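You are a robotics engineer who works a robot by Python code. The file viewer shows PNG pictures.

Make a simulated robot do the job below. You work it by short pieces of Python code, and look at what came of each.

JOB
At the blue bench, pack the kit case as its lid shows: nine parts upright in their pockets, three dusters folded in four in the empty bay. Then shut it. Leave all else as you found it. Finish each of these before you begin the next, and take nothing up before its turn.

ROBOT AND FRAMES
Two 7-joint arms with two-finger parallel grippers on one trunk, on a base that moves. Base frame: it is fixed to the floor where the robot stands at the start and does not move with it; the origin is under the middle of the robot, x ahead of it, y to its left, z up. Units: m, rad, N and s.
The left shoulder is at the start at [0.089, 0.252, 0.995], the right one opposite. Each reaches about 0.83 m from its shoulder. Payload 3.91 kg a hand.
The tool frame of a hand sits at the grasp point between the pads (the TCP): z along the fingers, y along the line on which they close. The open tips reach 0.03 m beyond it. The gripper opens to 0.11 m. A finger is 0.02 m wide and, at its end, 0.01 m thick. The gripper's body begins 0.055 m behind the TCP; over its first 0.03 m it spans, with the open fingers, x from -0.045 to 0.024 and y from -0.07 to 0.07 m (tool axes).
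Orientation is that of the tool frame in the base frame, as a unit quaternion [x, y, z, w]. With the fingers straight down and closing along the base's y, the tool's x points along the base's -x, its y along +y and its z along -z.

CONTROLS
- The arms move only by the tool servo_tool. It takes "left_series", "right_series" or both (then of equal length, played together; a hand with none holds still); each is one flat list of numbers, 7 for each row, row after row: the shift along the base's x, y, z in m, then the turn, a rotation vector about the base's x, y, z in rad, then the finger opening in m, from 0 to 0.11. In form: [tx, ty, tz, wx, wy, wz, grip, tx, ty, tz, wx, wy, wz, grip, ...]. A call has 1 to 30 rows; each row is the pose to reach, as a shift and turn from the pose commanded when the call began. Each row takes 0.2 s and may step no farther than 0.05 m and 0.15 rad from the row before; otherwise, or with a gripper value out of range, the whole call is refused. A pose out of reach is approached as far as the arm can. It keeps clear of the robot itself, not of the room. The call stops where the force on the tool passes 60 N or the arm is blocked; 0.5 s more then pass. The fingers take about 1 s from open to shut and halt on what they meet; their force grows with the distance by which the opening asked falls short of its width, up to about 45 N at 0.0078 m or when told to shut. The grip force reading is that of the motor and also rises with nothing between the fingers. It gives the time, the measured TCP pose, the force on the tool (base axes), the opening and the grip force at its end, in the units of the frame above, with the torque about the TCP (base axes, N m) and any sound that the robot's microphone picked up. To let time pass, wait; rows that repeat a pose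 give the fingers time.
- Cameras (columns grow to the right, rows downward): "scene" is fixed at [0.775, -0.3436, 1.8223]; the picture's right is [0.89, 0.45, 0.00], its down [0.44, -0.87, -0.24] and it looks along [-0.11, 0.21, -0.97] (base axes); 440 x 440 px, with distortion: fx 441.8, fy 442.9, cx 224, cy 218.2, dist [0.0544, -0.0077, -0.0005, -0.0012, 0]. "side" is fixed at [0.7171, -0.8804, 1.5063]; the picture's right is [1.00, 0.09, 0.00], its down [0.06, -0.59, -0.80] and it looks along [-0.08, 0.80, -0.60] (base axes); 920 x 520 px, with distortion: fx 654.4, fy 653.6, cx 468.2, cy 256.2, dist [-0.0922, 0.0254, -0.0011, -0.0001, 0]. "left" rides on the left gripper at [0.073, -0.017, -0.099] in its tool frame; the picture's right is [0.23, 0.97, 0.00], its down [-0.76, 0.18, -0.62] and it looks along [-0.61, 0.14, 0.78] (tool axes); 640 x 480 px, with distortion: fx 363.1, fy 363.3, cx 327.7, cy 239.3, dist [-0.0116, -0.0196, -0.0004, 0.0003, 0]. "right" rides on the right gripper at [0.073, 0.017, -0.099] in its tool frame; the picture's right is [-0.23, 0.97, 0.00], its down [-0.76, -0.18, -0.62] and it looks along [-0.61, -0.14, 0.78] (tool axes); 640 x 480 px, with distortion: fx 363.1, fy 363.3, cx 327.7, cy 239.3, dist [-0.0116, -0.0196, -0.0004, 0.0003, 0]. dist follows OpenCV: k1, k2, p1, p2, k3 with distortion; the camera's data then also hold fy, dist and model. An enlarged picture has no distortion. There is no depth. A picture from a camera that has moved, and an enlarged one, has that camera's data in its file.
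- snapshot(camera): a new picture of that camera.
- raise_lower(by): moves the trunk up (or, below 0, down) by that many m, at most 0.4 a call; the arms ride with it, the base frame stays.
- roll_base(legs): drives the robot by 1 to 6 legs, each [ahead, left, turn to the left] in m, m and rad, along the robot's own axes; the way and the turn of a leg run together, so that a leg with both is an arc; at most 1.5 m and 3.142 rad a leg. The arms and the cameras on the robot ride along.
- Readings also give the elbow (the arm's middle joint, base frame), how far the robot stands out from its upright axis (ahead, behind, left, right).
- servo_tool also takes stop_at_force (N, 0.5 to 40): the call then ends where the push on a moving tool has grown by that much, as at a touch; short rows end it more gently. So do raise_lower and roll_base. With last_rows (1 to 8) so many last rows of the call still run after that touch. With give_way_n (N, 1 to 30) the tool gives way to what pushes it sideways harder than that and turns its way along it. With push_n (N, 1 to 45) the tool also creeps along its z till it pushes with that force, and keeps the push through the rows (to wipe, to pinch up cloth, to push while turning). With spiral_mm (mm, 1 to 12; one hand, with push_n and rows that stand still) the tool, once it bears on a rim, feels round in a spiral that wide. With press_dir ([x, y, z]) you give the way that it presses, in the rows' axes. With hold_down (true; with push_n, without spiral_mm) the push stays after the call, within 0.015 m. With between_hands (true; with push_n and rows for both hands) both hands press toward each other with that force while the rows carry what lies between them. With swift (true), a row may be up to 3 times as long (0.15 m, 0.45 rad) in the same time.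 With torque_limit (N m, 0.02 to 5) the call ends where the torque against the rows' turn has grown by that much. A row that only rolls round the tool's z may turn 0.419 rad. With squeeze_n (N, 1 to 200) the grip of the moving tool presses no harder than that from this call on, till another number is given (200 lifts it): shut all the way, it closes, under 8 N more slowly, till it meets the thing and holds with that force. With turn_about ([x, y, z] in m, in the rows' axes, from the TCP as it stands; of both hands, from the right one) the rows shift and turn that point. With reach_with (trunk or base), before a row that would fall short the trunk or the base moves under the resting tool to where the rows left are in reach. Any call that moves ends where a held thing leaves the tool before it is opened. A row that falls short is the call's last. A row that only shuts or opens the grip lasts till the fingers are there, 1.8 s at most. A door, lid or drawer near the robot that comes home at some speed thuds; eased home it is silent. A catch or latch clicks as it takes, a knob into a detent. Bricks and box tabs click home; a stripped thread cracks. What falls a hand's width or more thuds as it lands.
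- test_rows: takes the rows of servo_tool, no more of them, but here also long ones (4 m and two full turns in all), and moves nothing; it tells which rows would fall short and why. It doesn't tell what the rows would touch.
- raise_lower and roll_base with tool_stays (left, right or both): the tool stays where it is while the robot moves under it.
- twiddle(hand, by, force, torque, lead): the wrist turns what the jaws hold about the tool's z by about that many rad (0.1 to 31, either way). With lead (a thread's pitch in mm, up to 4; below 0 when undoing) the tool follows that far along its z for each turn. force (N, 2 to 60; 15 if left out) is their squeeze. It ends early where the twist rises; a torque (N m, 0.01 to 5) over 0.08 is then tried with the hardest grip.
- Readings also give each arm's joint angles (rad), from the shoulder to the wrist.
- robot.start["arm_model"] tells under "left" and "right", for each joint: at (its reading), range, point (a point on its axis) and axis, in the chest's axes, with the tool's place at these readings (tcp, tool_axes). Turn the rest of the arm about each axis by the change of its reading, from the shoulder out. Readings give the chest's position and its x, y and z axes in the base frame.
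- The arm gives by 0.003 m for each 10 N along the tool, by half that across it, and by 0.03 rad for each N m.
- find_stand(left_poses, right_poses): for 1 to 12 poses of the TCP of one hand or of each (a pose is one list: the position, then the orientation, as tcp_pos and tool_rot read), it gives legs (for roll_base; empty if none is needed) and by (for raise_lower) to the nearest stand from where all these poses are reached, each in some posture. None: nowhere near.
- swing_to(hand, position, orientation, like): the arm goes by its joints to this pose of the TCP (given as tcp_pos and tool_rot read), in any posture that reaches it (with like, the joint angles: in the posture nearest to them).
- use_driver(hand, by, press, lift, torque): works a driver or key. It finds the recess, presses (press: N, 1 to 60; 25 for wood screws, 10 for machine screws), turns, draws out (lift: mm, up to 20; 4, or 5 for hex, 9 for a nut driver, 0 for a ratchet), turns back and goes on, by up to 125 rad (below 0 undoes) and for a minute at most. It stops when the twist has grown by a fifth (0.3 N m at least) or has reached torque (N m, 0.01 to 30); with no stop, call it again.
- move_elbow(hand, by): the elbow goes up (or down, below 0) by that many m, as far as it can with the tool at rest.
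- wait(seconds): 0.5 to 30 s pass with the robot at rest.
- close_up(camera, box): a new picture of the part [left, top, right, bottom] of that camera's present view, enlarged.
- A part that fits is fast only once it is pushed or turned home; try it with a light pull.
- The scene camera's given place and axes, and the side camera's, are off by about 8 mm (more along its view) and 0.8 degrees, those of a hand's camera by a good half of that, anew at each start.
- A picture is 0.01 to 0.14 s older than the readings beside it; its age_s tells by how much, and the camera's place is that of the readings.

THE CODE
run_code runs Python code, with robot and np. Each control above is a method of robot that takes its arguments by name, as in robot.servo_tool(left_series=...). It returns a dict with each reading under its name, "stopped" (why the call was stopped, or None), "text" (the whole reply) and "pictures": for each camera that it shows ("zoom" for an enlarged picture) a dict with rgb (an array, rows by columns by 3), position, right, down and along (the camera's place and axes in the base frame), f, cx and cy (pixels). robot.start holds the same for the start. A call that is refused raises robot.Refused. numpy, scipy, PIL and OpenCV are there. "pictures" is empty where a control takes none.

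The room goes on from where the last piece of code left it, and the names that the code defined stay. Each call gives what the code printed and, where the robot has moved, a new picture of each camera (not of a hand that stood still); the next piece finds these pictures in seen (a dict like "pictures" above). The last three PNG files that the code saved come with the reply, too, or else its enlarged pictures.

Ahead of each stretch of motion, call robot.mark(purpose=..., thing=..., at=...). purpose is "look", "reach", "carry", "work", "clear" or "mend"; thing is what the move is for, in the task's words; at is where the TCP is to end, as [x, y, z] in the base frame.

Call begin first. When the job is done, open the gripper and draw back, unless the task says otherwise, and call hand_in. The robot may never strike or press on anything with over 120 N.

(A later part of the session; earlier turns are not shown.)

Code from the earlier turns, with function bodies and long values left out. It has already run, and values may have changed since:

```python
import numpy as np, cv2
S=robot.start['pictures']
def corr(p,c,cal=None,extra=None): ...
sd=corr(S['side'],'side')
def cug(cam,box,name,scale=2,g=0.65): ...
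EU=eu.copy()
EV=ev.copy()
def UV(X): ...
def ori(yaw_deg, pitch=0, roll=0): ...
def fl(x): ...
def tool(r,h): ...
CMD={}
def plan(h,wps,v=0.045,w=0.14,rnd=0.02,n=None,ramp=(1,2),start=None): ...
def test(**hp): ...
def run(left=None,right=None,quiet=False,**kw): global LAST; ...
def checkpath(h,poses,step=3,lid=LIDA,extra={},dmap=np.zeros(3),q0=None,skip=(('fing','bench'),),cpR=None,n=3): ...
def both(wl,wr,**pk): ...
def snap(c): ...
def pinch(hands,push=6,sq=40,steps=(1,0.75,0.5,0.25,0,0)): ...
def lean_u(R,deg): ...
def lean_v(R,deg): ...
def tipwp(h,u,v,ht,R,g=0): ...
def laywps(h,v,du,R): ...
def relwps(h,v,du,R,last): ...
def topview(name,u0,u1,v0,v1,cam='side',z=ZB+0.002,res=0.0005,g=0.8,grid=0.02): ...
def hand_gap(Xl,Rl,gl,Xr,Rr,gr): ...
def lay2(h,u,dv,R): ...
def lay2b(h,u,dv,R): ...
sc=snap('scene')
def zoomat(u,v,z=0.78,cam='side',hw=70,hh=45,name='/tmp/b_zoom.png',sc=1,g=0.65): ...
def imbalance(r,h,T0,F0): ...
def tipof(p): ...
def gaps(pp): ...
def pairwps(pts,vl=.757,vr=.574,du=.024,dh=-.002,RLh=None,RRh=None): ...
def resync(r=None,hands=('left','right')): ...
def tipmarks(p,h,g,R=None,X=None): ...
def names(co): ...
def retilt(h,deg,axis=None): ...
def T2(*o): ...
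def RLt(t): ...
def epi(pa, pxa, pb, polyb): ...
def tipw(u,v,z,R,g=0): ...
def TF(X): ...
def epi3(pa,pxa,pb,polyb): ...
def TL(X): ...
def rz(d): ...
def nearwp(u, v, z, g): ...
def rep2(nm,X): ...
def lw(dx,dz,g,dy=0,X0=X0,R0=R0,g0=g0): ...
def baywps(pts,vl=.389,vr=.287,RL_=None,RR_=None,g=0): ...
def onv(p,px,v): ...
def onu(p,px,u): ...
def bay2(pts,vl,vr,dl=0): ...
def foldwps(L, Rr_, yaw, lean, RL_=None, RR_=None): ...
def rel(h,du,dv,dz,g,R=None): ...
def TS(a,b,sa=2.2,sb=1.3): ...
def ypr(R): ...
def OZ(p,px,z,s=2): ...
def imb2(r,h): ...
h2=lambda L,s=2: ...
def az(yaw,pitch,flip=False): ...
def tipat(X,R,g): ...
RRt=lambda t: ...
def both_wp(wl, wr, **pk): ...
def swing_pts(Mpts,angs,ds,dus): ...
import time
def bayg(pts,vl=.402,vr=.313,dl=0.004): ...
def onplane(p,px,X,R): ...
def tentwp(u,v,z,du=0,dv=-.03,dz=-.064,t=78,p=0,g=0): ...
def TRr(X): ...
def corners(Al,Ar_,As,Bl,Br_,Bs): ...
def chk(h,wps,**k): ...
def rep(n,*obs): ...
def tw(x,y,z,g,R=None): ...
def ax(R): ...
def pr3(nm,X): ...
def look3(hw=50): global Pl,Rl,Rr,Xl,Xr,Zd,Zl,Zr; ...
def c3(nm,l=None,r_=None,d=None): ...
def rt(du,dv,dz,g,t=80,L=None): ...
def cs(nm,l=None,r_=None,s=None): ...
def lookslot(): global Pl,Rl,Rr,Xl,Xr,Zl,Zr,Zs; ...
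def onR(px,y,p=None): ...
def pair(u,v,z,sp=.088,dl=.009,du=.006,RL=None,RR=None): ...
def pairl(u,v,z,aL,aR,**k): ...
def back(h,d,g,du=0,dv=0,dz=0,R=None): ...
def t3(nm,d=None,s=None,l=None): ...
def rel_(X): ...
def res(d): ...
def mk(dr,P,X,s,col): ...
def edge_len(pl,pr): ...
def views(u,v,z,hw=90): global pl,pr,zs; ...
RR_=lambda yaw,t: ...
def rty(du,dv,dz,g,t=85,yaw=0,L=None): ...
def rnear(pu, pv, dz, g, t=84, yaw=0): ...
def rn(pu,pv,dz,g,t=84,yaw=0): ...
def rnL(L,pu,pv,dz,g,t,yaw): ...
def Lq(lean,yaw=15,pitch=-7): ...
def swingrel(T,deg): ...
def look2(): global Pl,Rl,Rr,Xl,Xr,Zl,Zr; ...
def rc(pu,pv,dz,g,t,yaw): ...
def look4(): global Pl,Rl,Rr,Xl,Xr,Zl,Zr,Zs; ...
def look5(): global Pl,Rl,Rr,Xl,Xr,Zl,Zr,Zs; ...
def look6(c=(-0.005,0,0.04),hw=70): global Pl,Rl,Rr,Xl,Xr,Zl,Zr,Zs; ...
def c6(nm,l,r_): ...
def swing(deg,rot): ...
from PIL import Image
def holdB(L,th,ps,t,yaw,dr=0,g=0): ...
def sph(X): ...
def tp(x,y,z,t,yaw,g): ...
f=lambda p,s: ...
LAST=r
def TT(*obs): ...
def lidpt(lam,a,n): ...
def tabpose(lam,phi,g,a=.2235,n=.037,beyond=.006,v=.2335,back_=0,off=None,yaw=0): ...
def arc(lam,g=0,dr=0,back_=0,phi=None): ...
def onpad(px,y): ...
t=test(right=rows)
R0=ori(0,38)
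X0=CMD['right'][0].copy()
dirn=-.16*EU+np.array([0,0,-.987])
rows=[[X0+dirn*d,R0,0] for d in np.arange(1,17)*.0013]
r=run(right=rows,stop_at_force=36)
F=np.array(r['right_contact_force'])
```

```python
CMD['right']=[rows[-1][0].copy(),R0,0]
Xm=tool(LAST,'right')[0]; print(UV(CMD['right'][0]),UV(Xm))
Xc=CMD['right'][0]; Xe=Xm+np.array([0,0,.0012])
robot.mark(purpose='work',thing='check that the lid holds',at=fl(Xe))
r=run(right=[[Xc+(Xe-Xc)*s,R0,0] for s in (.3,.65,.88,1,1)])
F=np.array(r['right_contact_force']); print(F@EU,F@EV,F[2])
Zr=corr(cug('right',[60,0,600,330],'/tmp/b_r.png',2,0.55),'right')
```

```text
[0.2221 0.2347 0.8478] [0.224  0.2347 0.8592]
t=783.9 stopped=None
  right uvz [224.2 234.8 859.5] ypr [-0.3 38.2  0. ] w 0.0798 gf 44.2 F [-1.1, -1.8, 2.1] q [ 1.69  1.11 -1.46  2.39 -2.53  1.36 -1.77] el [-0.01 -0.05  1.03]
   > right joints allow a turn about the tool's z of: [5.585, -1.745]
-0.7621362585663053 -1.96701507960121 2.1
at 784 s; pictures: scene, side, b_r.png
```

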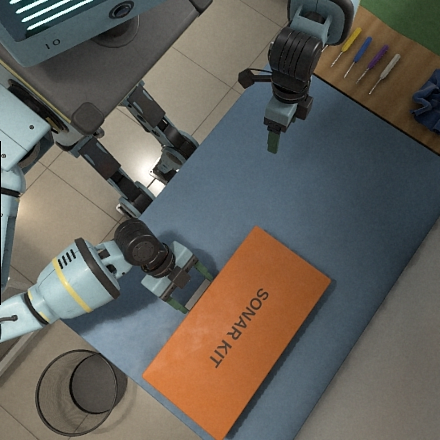

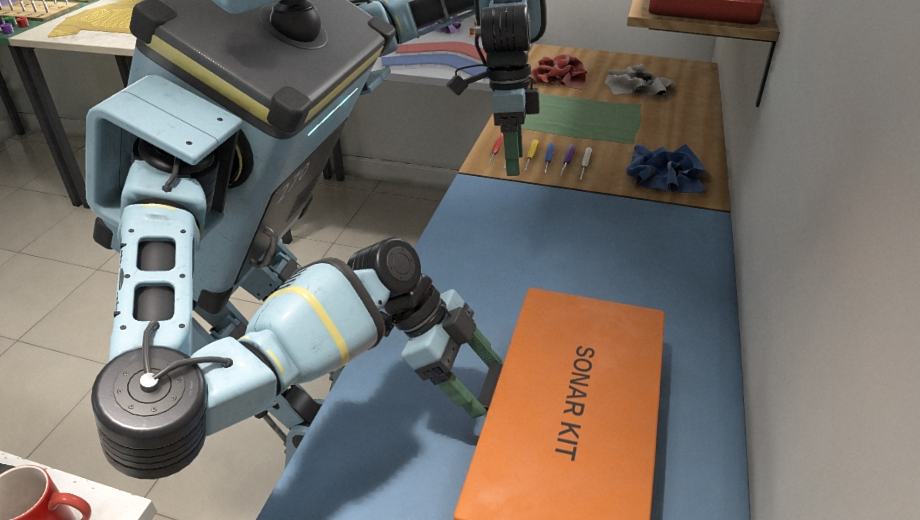

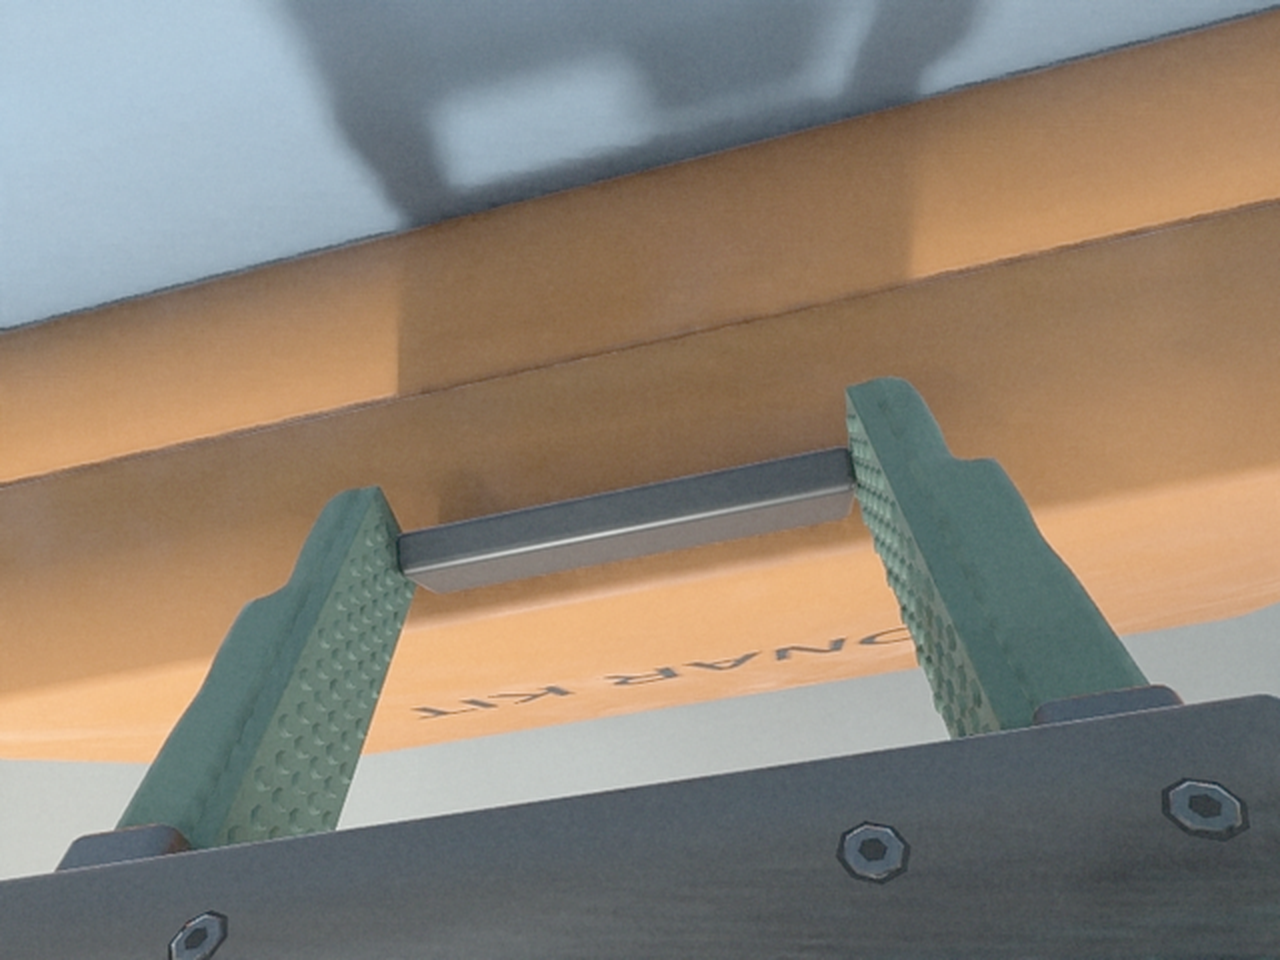

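```python
Xc=CMD['right'][0]
r=run(right=[[Xc+np.array([0,0,d]),R0,0] for d in (.0013,.0025,.0025)])
F=np.array(r['right_contact_force']); print(F@EU,F@EV,F[2])
Zr=corr(cug('right',[60,0,600,330],'/tmp/b_r.png',2,0.55),'right')
```

```text
t=784.6 stopped=None
  right uvz [224.4 234.6 859.8] ypr [-0.3 37.9 -0. ] w 0.0798 gf 44.4 F [-0.3, -1.5, -4.4] q [ 1.69  1.11 -1.46  2.39 -2.52  1.36 -1.78] el [-0.01 -0.05  1.03]
   > right joints allow a turn about the tool's z of: [5.585, -1.745]
-0.028289016876081305 -1.5294442557753405 -4.4
at 785 s; pictures: scene, side, b_r.png
```

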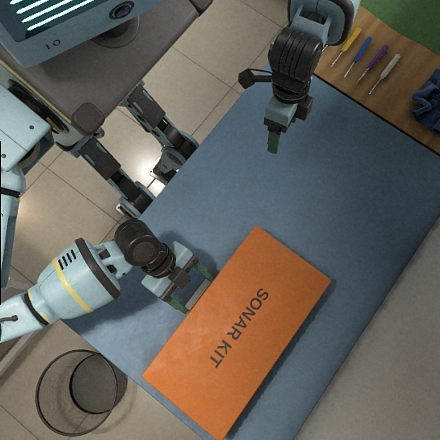

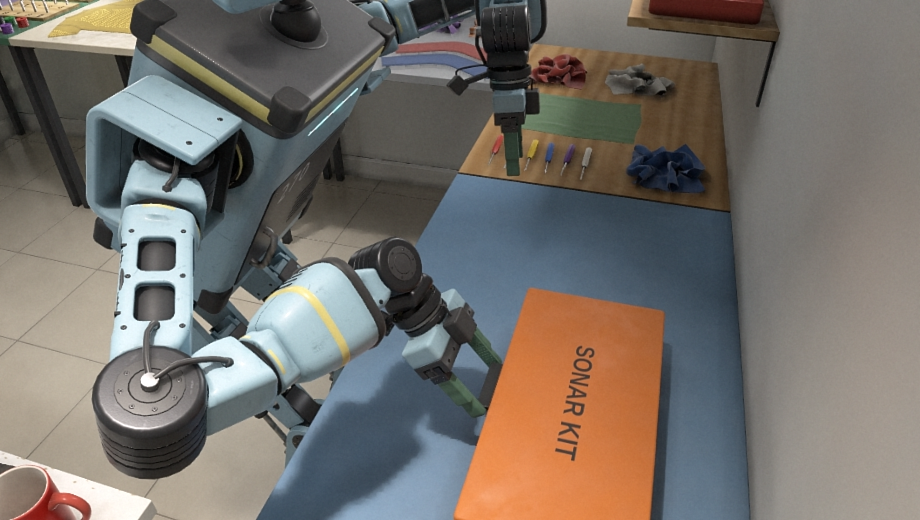

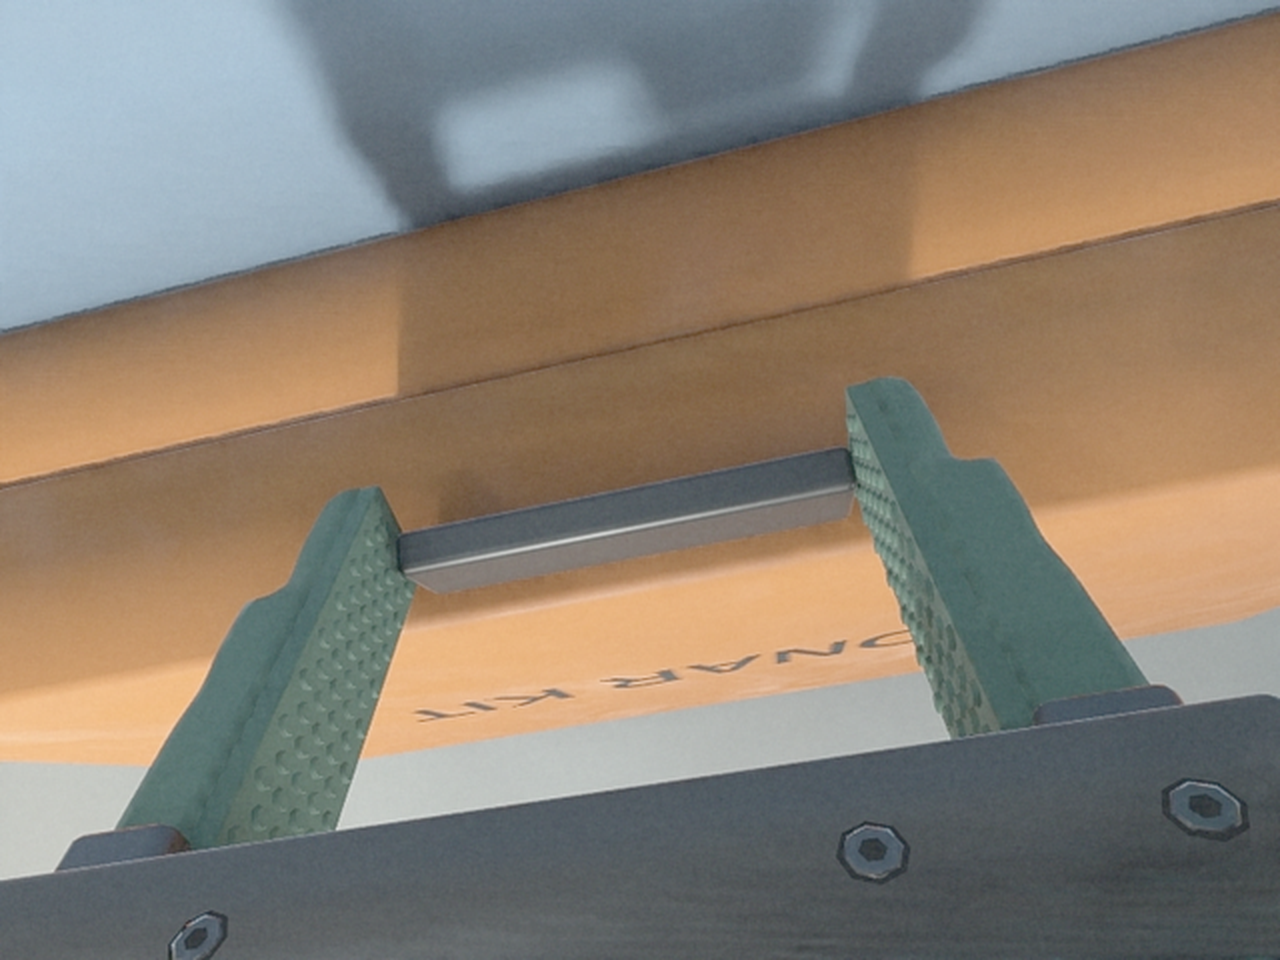

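```python
Xc=CMD['right'][0]-np.array([0,0,.0018]); T=UV(tipof((Xc,R0))); print(T)
p0=[[Xc,R0,.095],[Xc,R0,.105]]
up=plan('right',[tipw(T[0]-.014,T[1],T[2]+.02,ori(0,33),.11),tipw(.185,.225,.93,ori(0,14),.11),tipw(.17,.215,.98,ori(0,6),.11)],v=.025,w=.1,rnd=.02,start=p0[-1],ramp=(2,3))
rows=p0+up; t=test(right=rows); print(len(rows),t); assert 'every row' in t
checkpath('right',rows,step=3,lid=0.)
robot.mark(purpose='clear',thing='lid of the kit case',at=fl(rows[-1][0]))
r=run(right=rows); time.sleep(1)
Z=zoomat(.33,.20,.81,'side',140,110,'/tmp/b_zoom.png',1.3,0.7)
Zl=corr(cug('left',[0,0,300,225],'/tmp/a_l.png',2,0.7),'left')
```

```text
[0.2402 0.2347 0.8404]
11 every row is in reach
0 [224. 235. 861.] e0.000 m0.12 el [-0.01 -0.05  1.03] [('fing-lid', -1), ('fing-case', 34), ('body-lid', 73)]
3 [211. 234. 885.] e0.000 m0.10 el [-0.01 -0.05  1.05] [('fing-lid', 19), ('fing-case', 62), ('body-lid', 100)]
6 [183. 226. 947.] e0.000 m0.16 el [ 0.   -0.05  1.08] [('fing-lid', 81), ('fing-case', 129), ('body-lid', 164)]
9 [ 169.  216. 1000.] e0.000 m0.22 el [ 0.01 -0.05  1.1 ] [('fing-lid', 134), ('fing-case', 183), ('body-lid', 214)]
10 [ 167.  215. 1006.] e0.000 m0.20 el [ 0.01 -0.05  1.11] [('fing-lid', 141), ('fing-case', 189), ('body-lid', 220)]
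t=787.4 stopped=None
  right uvz [ 167.2  215.3 1005.5] ypr [0.  5.5 0.5] w 0.1095 gf 0.1 F [-1.1, -0.6, 0.0] q [ 2.07  1.08 -1.21  2.24 -1.45  1.8  -1.99] el [ 0.01 -0.05  1.1 ]
   > right joints allow a turn about the tool's z of: [4.887, -0.873]
at 787 s; pictures: scene, right, side, b_zoom.png, a_l.png
```

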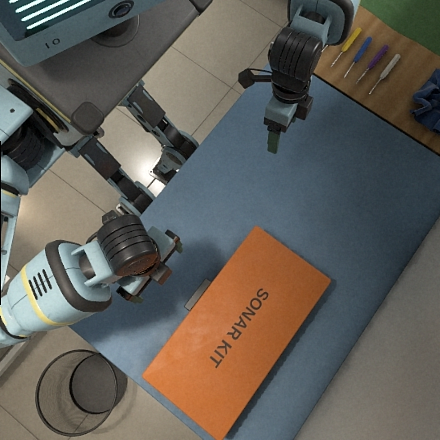

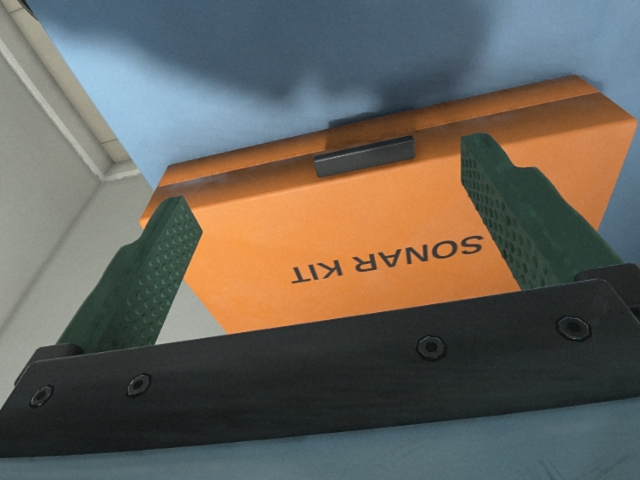

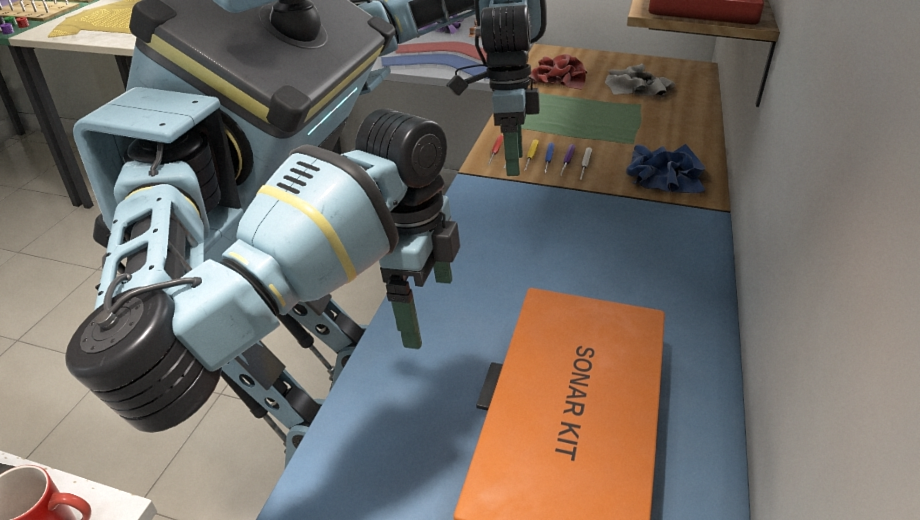

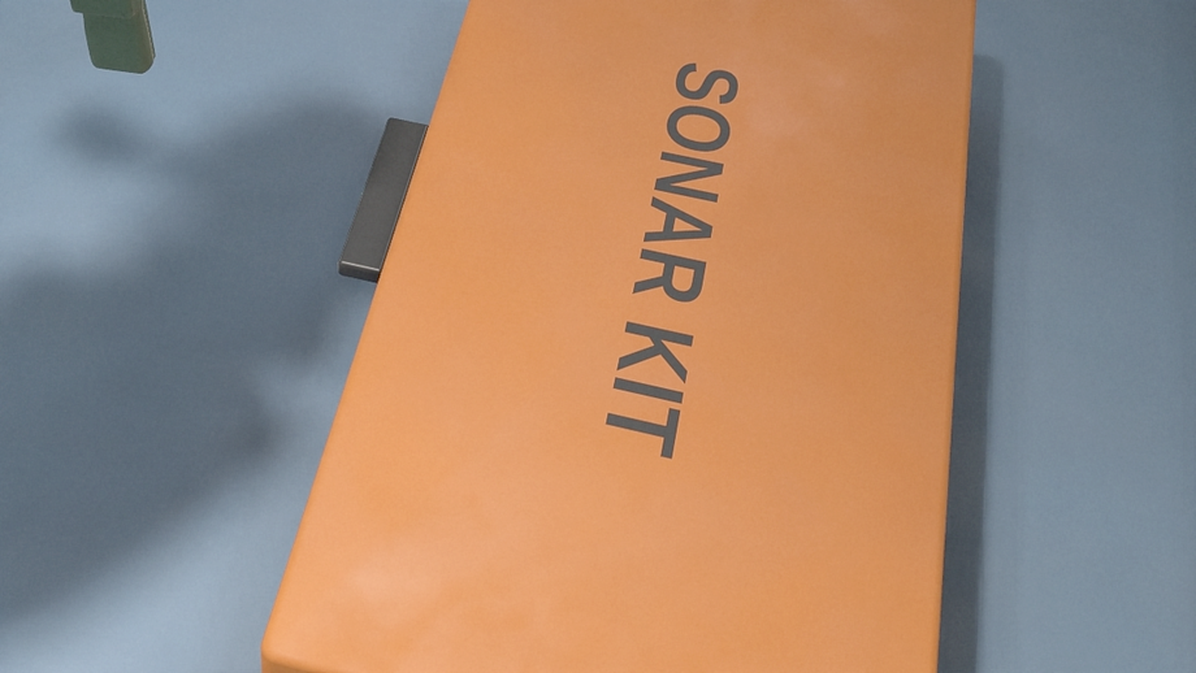

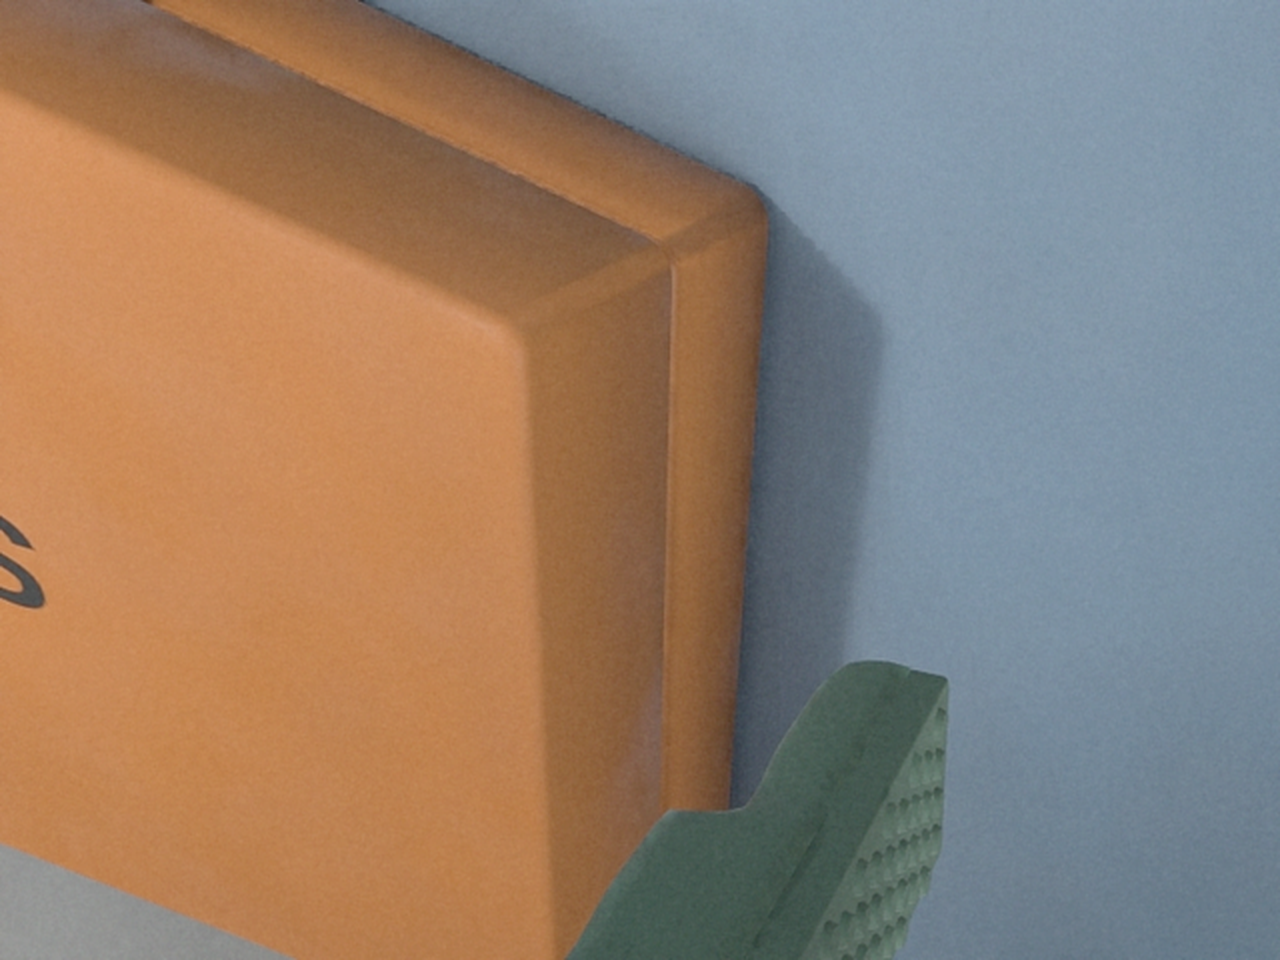

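```python
a=robot.start['pictures']['side']['rgb']; b=snap('side')['rgb']
Image.fromarray(np.vstack([a,b])).save('/tmp/cmp_side.png')
a=robot.start['pictures']['scene']['rgb']; b=snap('scene')['rgb']
Image.fromarray(np.hstack([a,b])).resize((1320,660),Image.LANCZOS).save('/tmp/cmp_scene.png')
```

```text
at 787 s; pictures: cmp_side.png, cmp_scene.png
```

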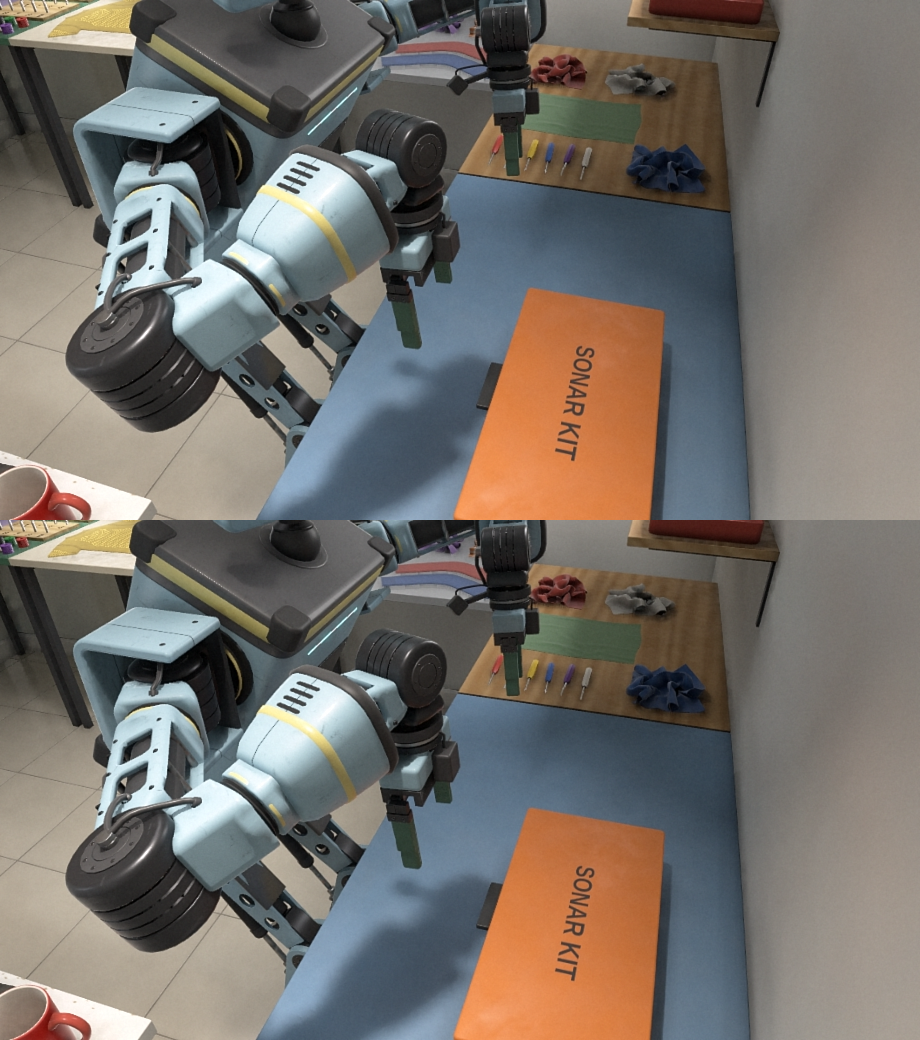

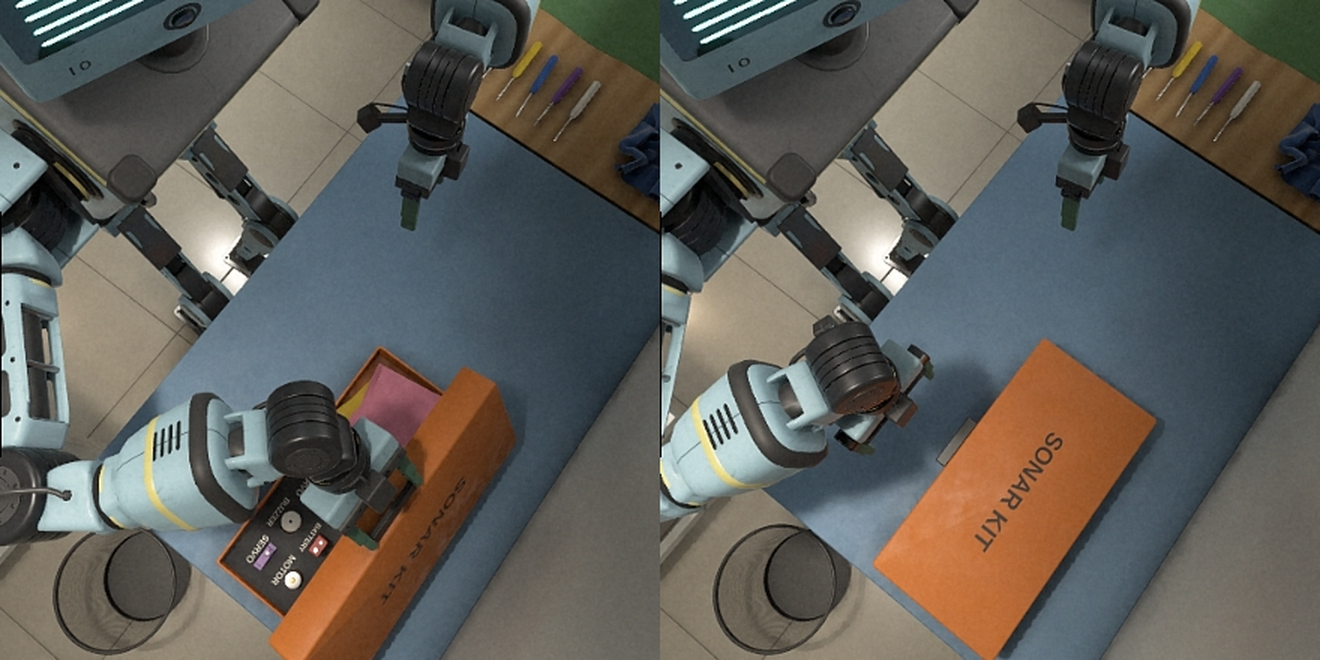

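```python
import glob,os
fs=sorted(glob.glob('/tmp/*.png'),key=os.path.getmtime)
for x in fs[:25]: print(x,Image.open(x).size,int(os.path.getmtime(x)-os.path.getmtime(fs[0])))
print(len(fs), S is robot.start['pictures'])
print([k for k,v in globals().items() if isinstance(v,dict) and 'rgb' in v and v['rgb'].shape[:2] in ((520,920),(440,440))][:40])
```

```text
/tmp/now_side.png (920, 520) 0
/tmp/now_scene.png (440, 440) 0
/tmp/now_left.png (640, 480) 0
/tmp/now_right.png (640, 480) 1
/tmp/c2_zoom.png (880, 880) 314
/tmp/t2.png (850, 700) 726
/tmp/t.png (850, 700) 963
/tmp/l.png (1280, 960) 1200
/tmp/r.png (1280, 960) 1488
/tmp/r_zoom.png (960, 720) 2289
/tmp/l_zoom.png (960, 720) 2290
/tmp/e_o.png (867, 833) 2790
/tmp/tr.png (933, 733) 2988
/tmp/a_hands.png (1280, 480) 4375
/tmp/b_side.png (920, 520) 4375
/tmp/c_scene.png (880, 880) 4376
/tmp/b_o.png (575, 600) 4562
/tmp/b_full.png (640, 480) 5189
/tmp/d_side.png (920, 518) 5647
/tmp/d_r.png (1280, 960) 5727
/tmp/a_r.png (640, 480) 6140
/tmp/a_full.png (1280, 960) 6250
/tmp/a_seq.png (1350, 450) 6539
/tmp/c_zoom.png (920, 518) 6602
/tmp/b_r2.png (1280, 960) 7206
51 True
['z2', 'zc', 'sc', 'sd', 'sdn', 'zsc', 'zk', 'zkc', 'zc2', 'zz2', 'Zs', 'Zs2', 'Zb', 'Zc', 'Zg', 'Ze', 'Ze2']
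at 787 s; pictures: none, as the robot has not moved
```

```python
Image.fromarray(np.vstack([sd['rgb'],snap('side')['rgb']])).save('/tmp/cmp_side.png')
Image.fromarray(np.hstack([sc['rgb'],snap('scene')['rgb']])).resize((1320,660),Image.LANCZOS).save('/tmp/cmp_scene.png')
```

```text
at 787 s; pictures: cmp_side.png, cmp_scene.png
```

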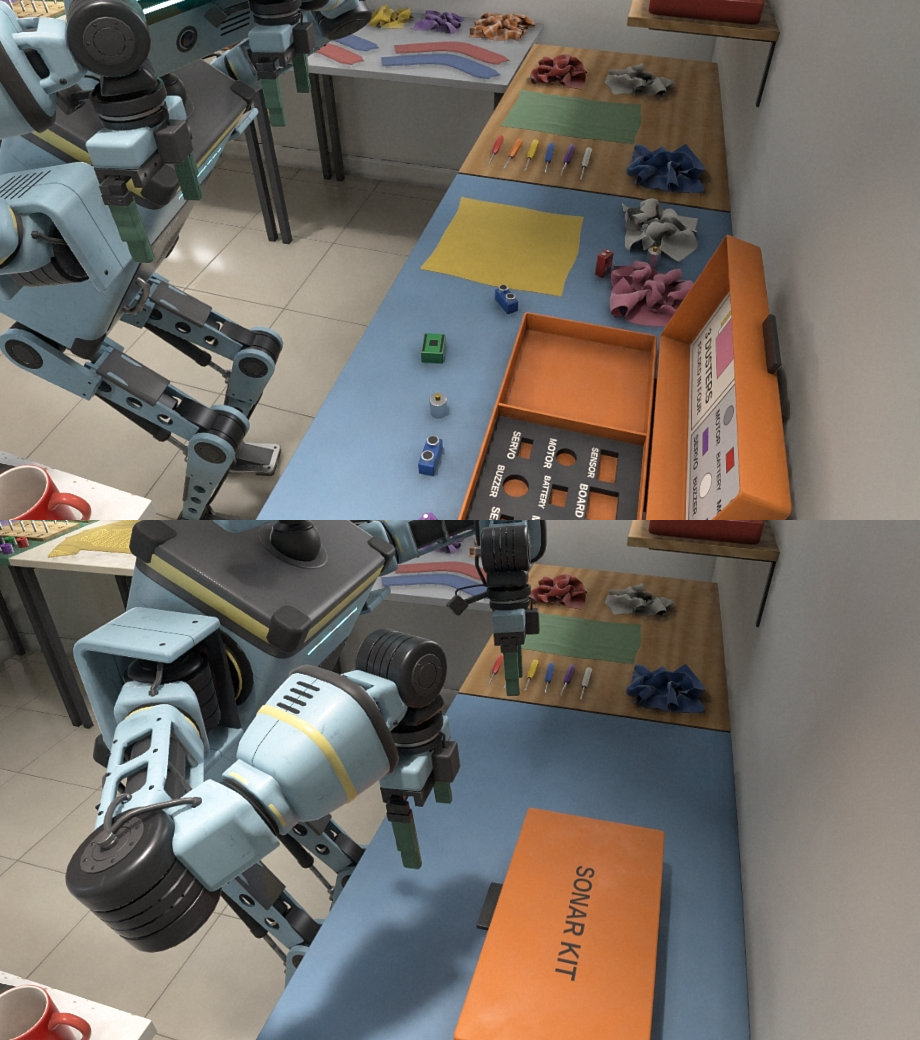

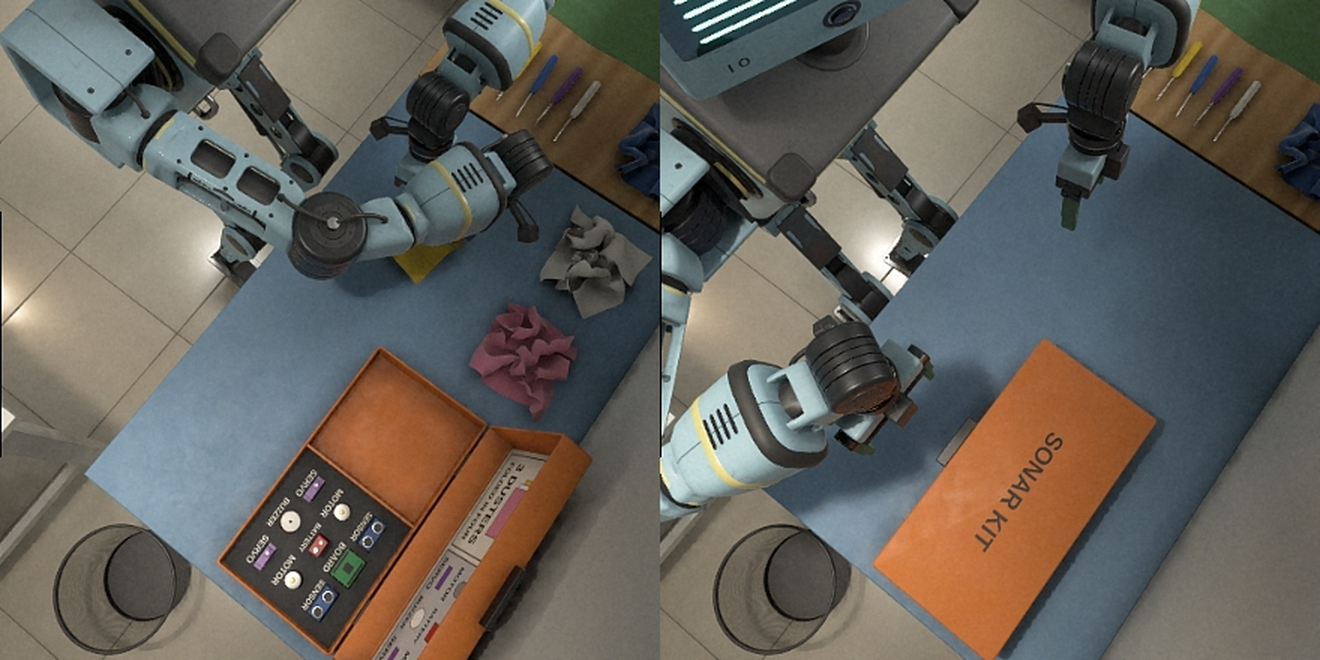

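Request:
hand_in()

```text
Handed in.
```

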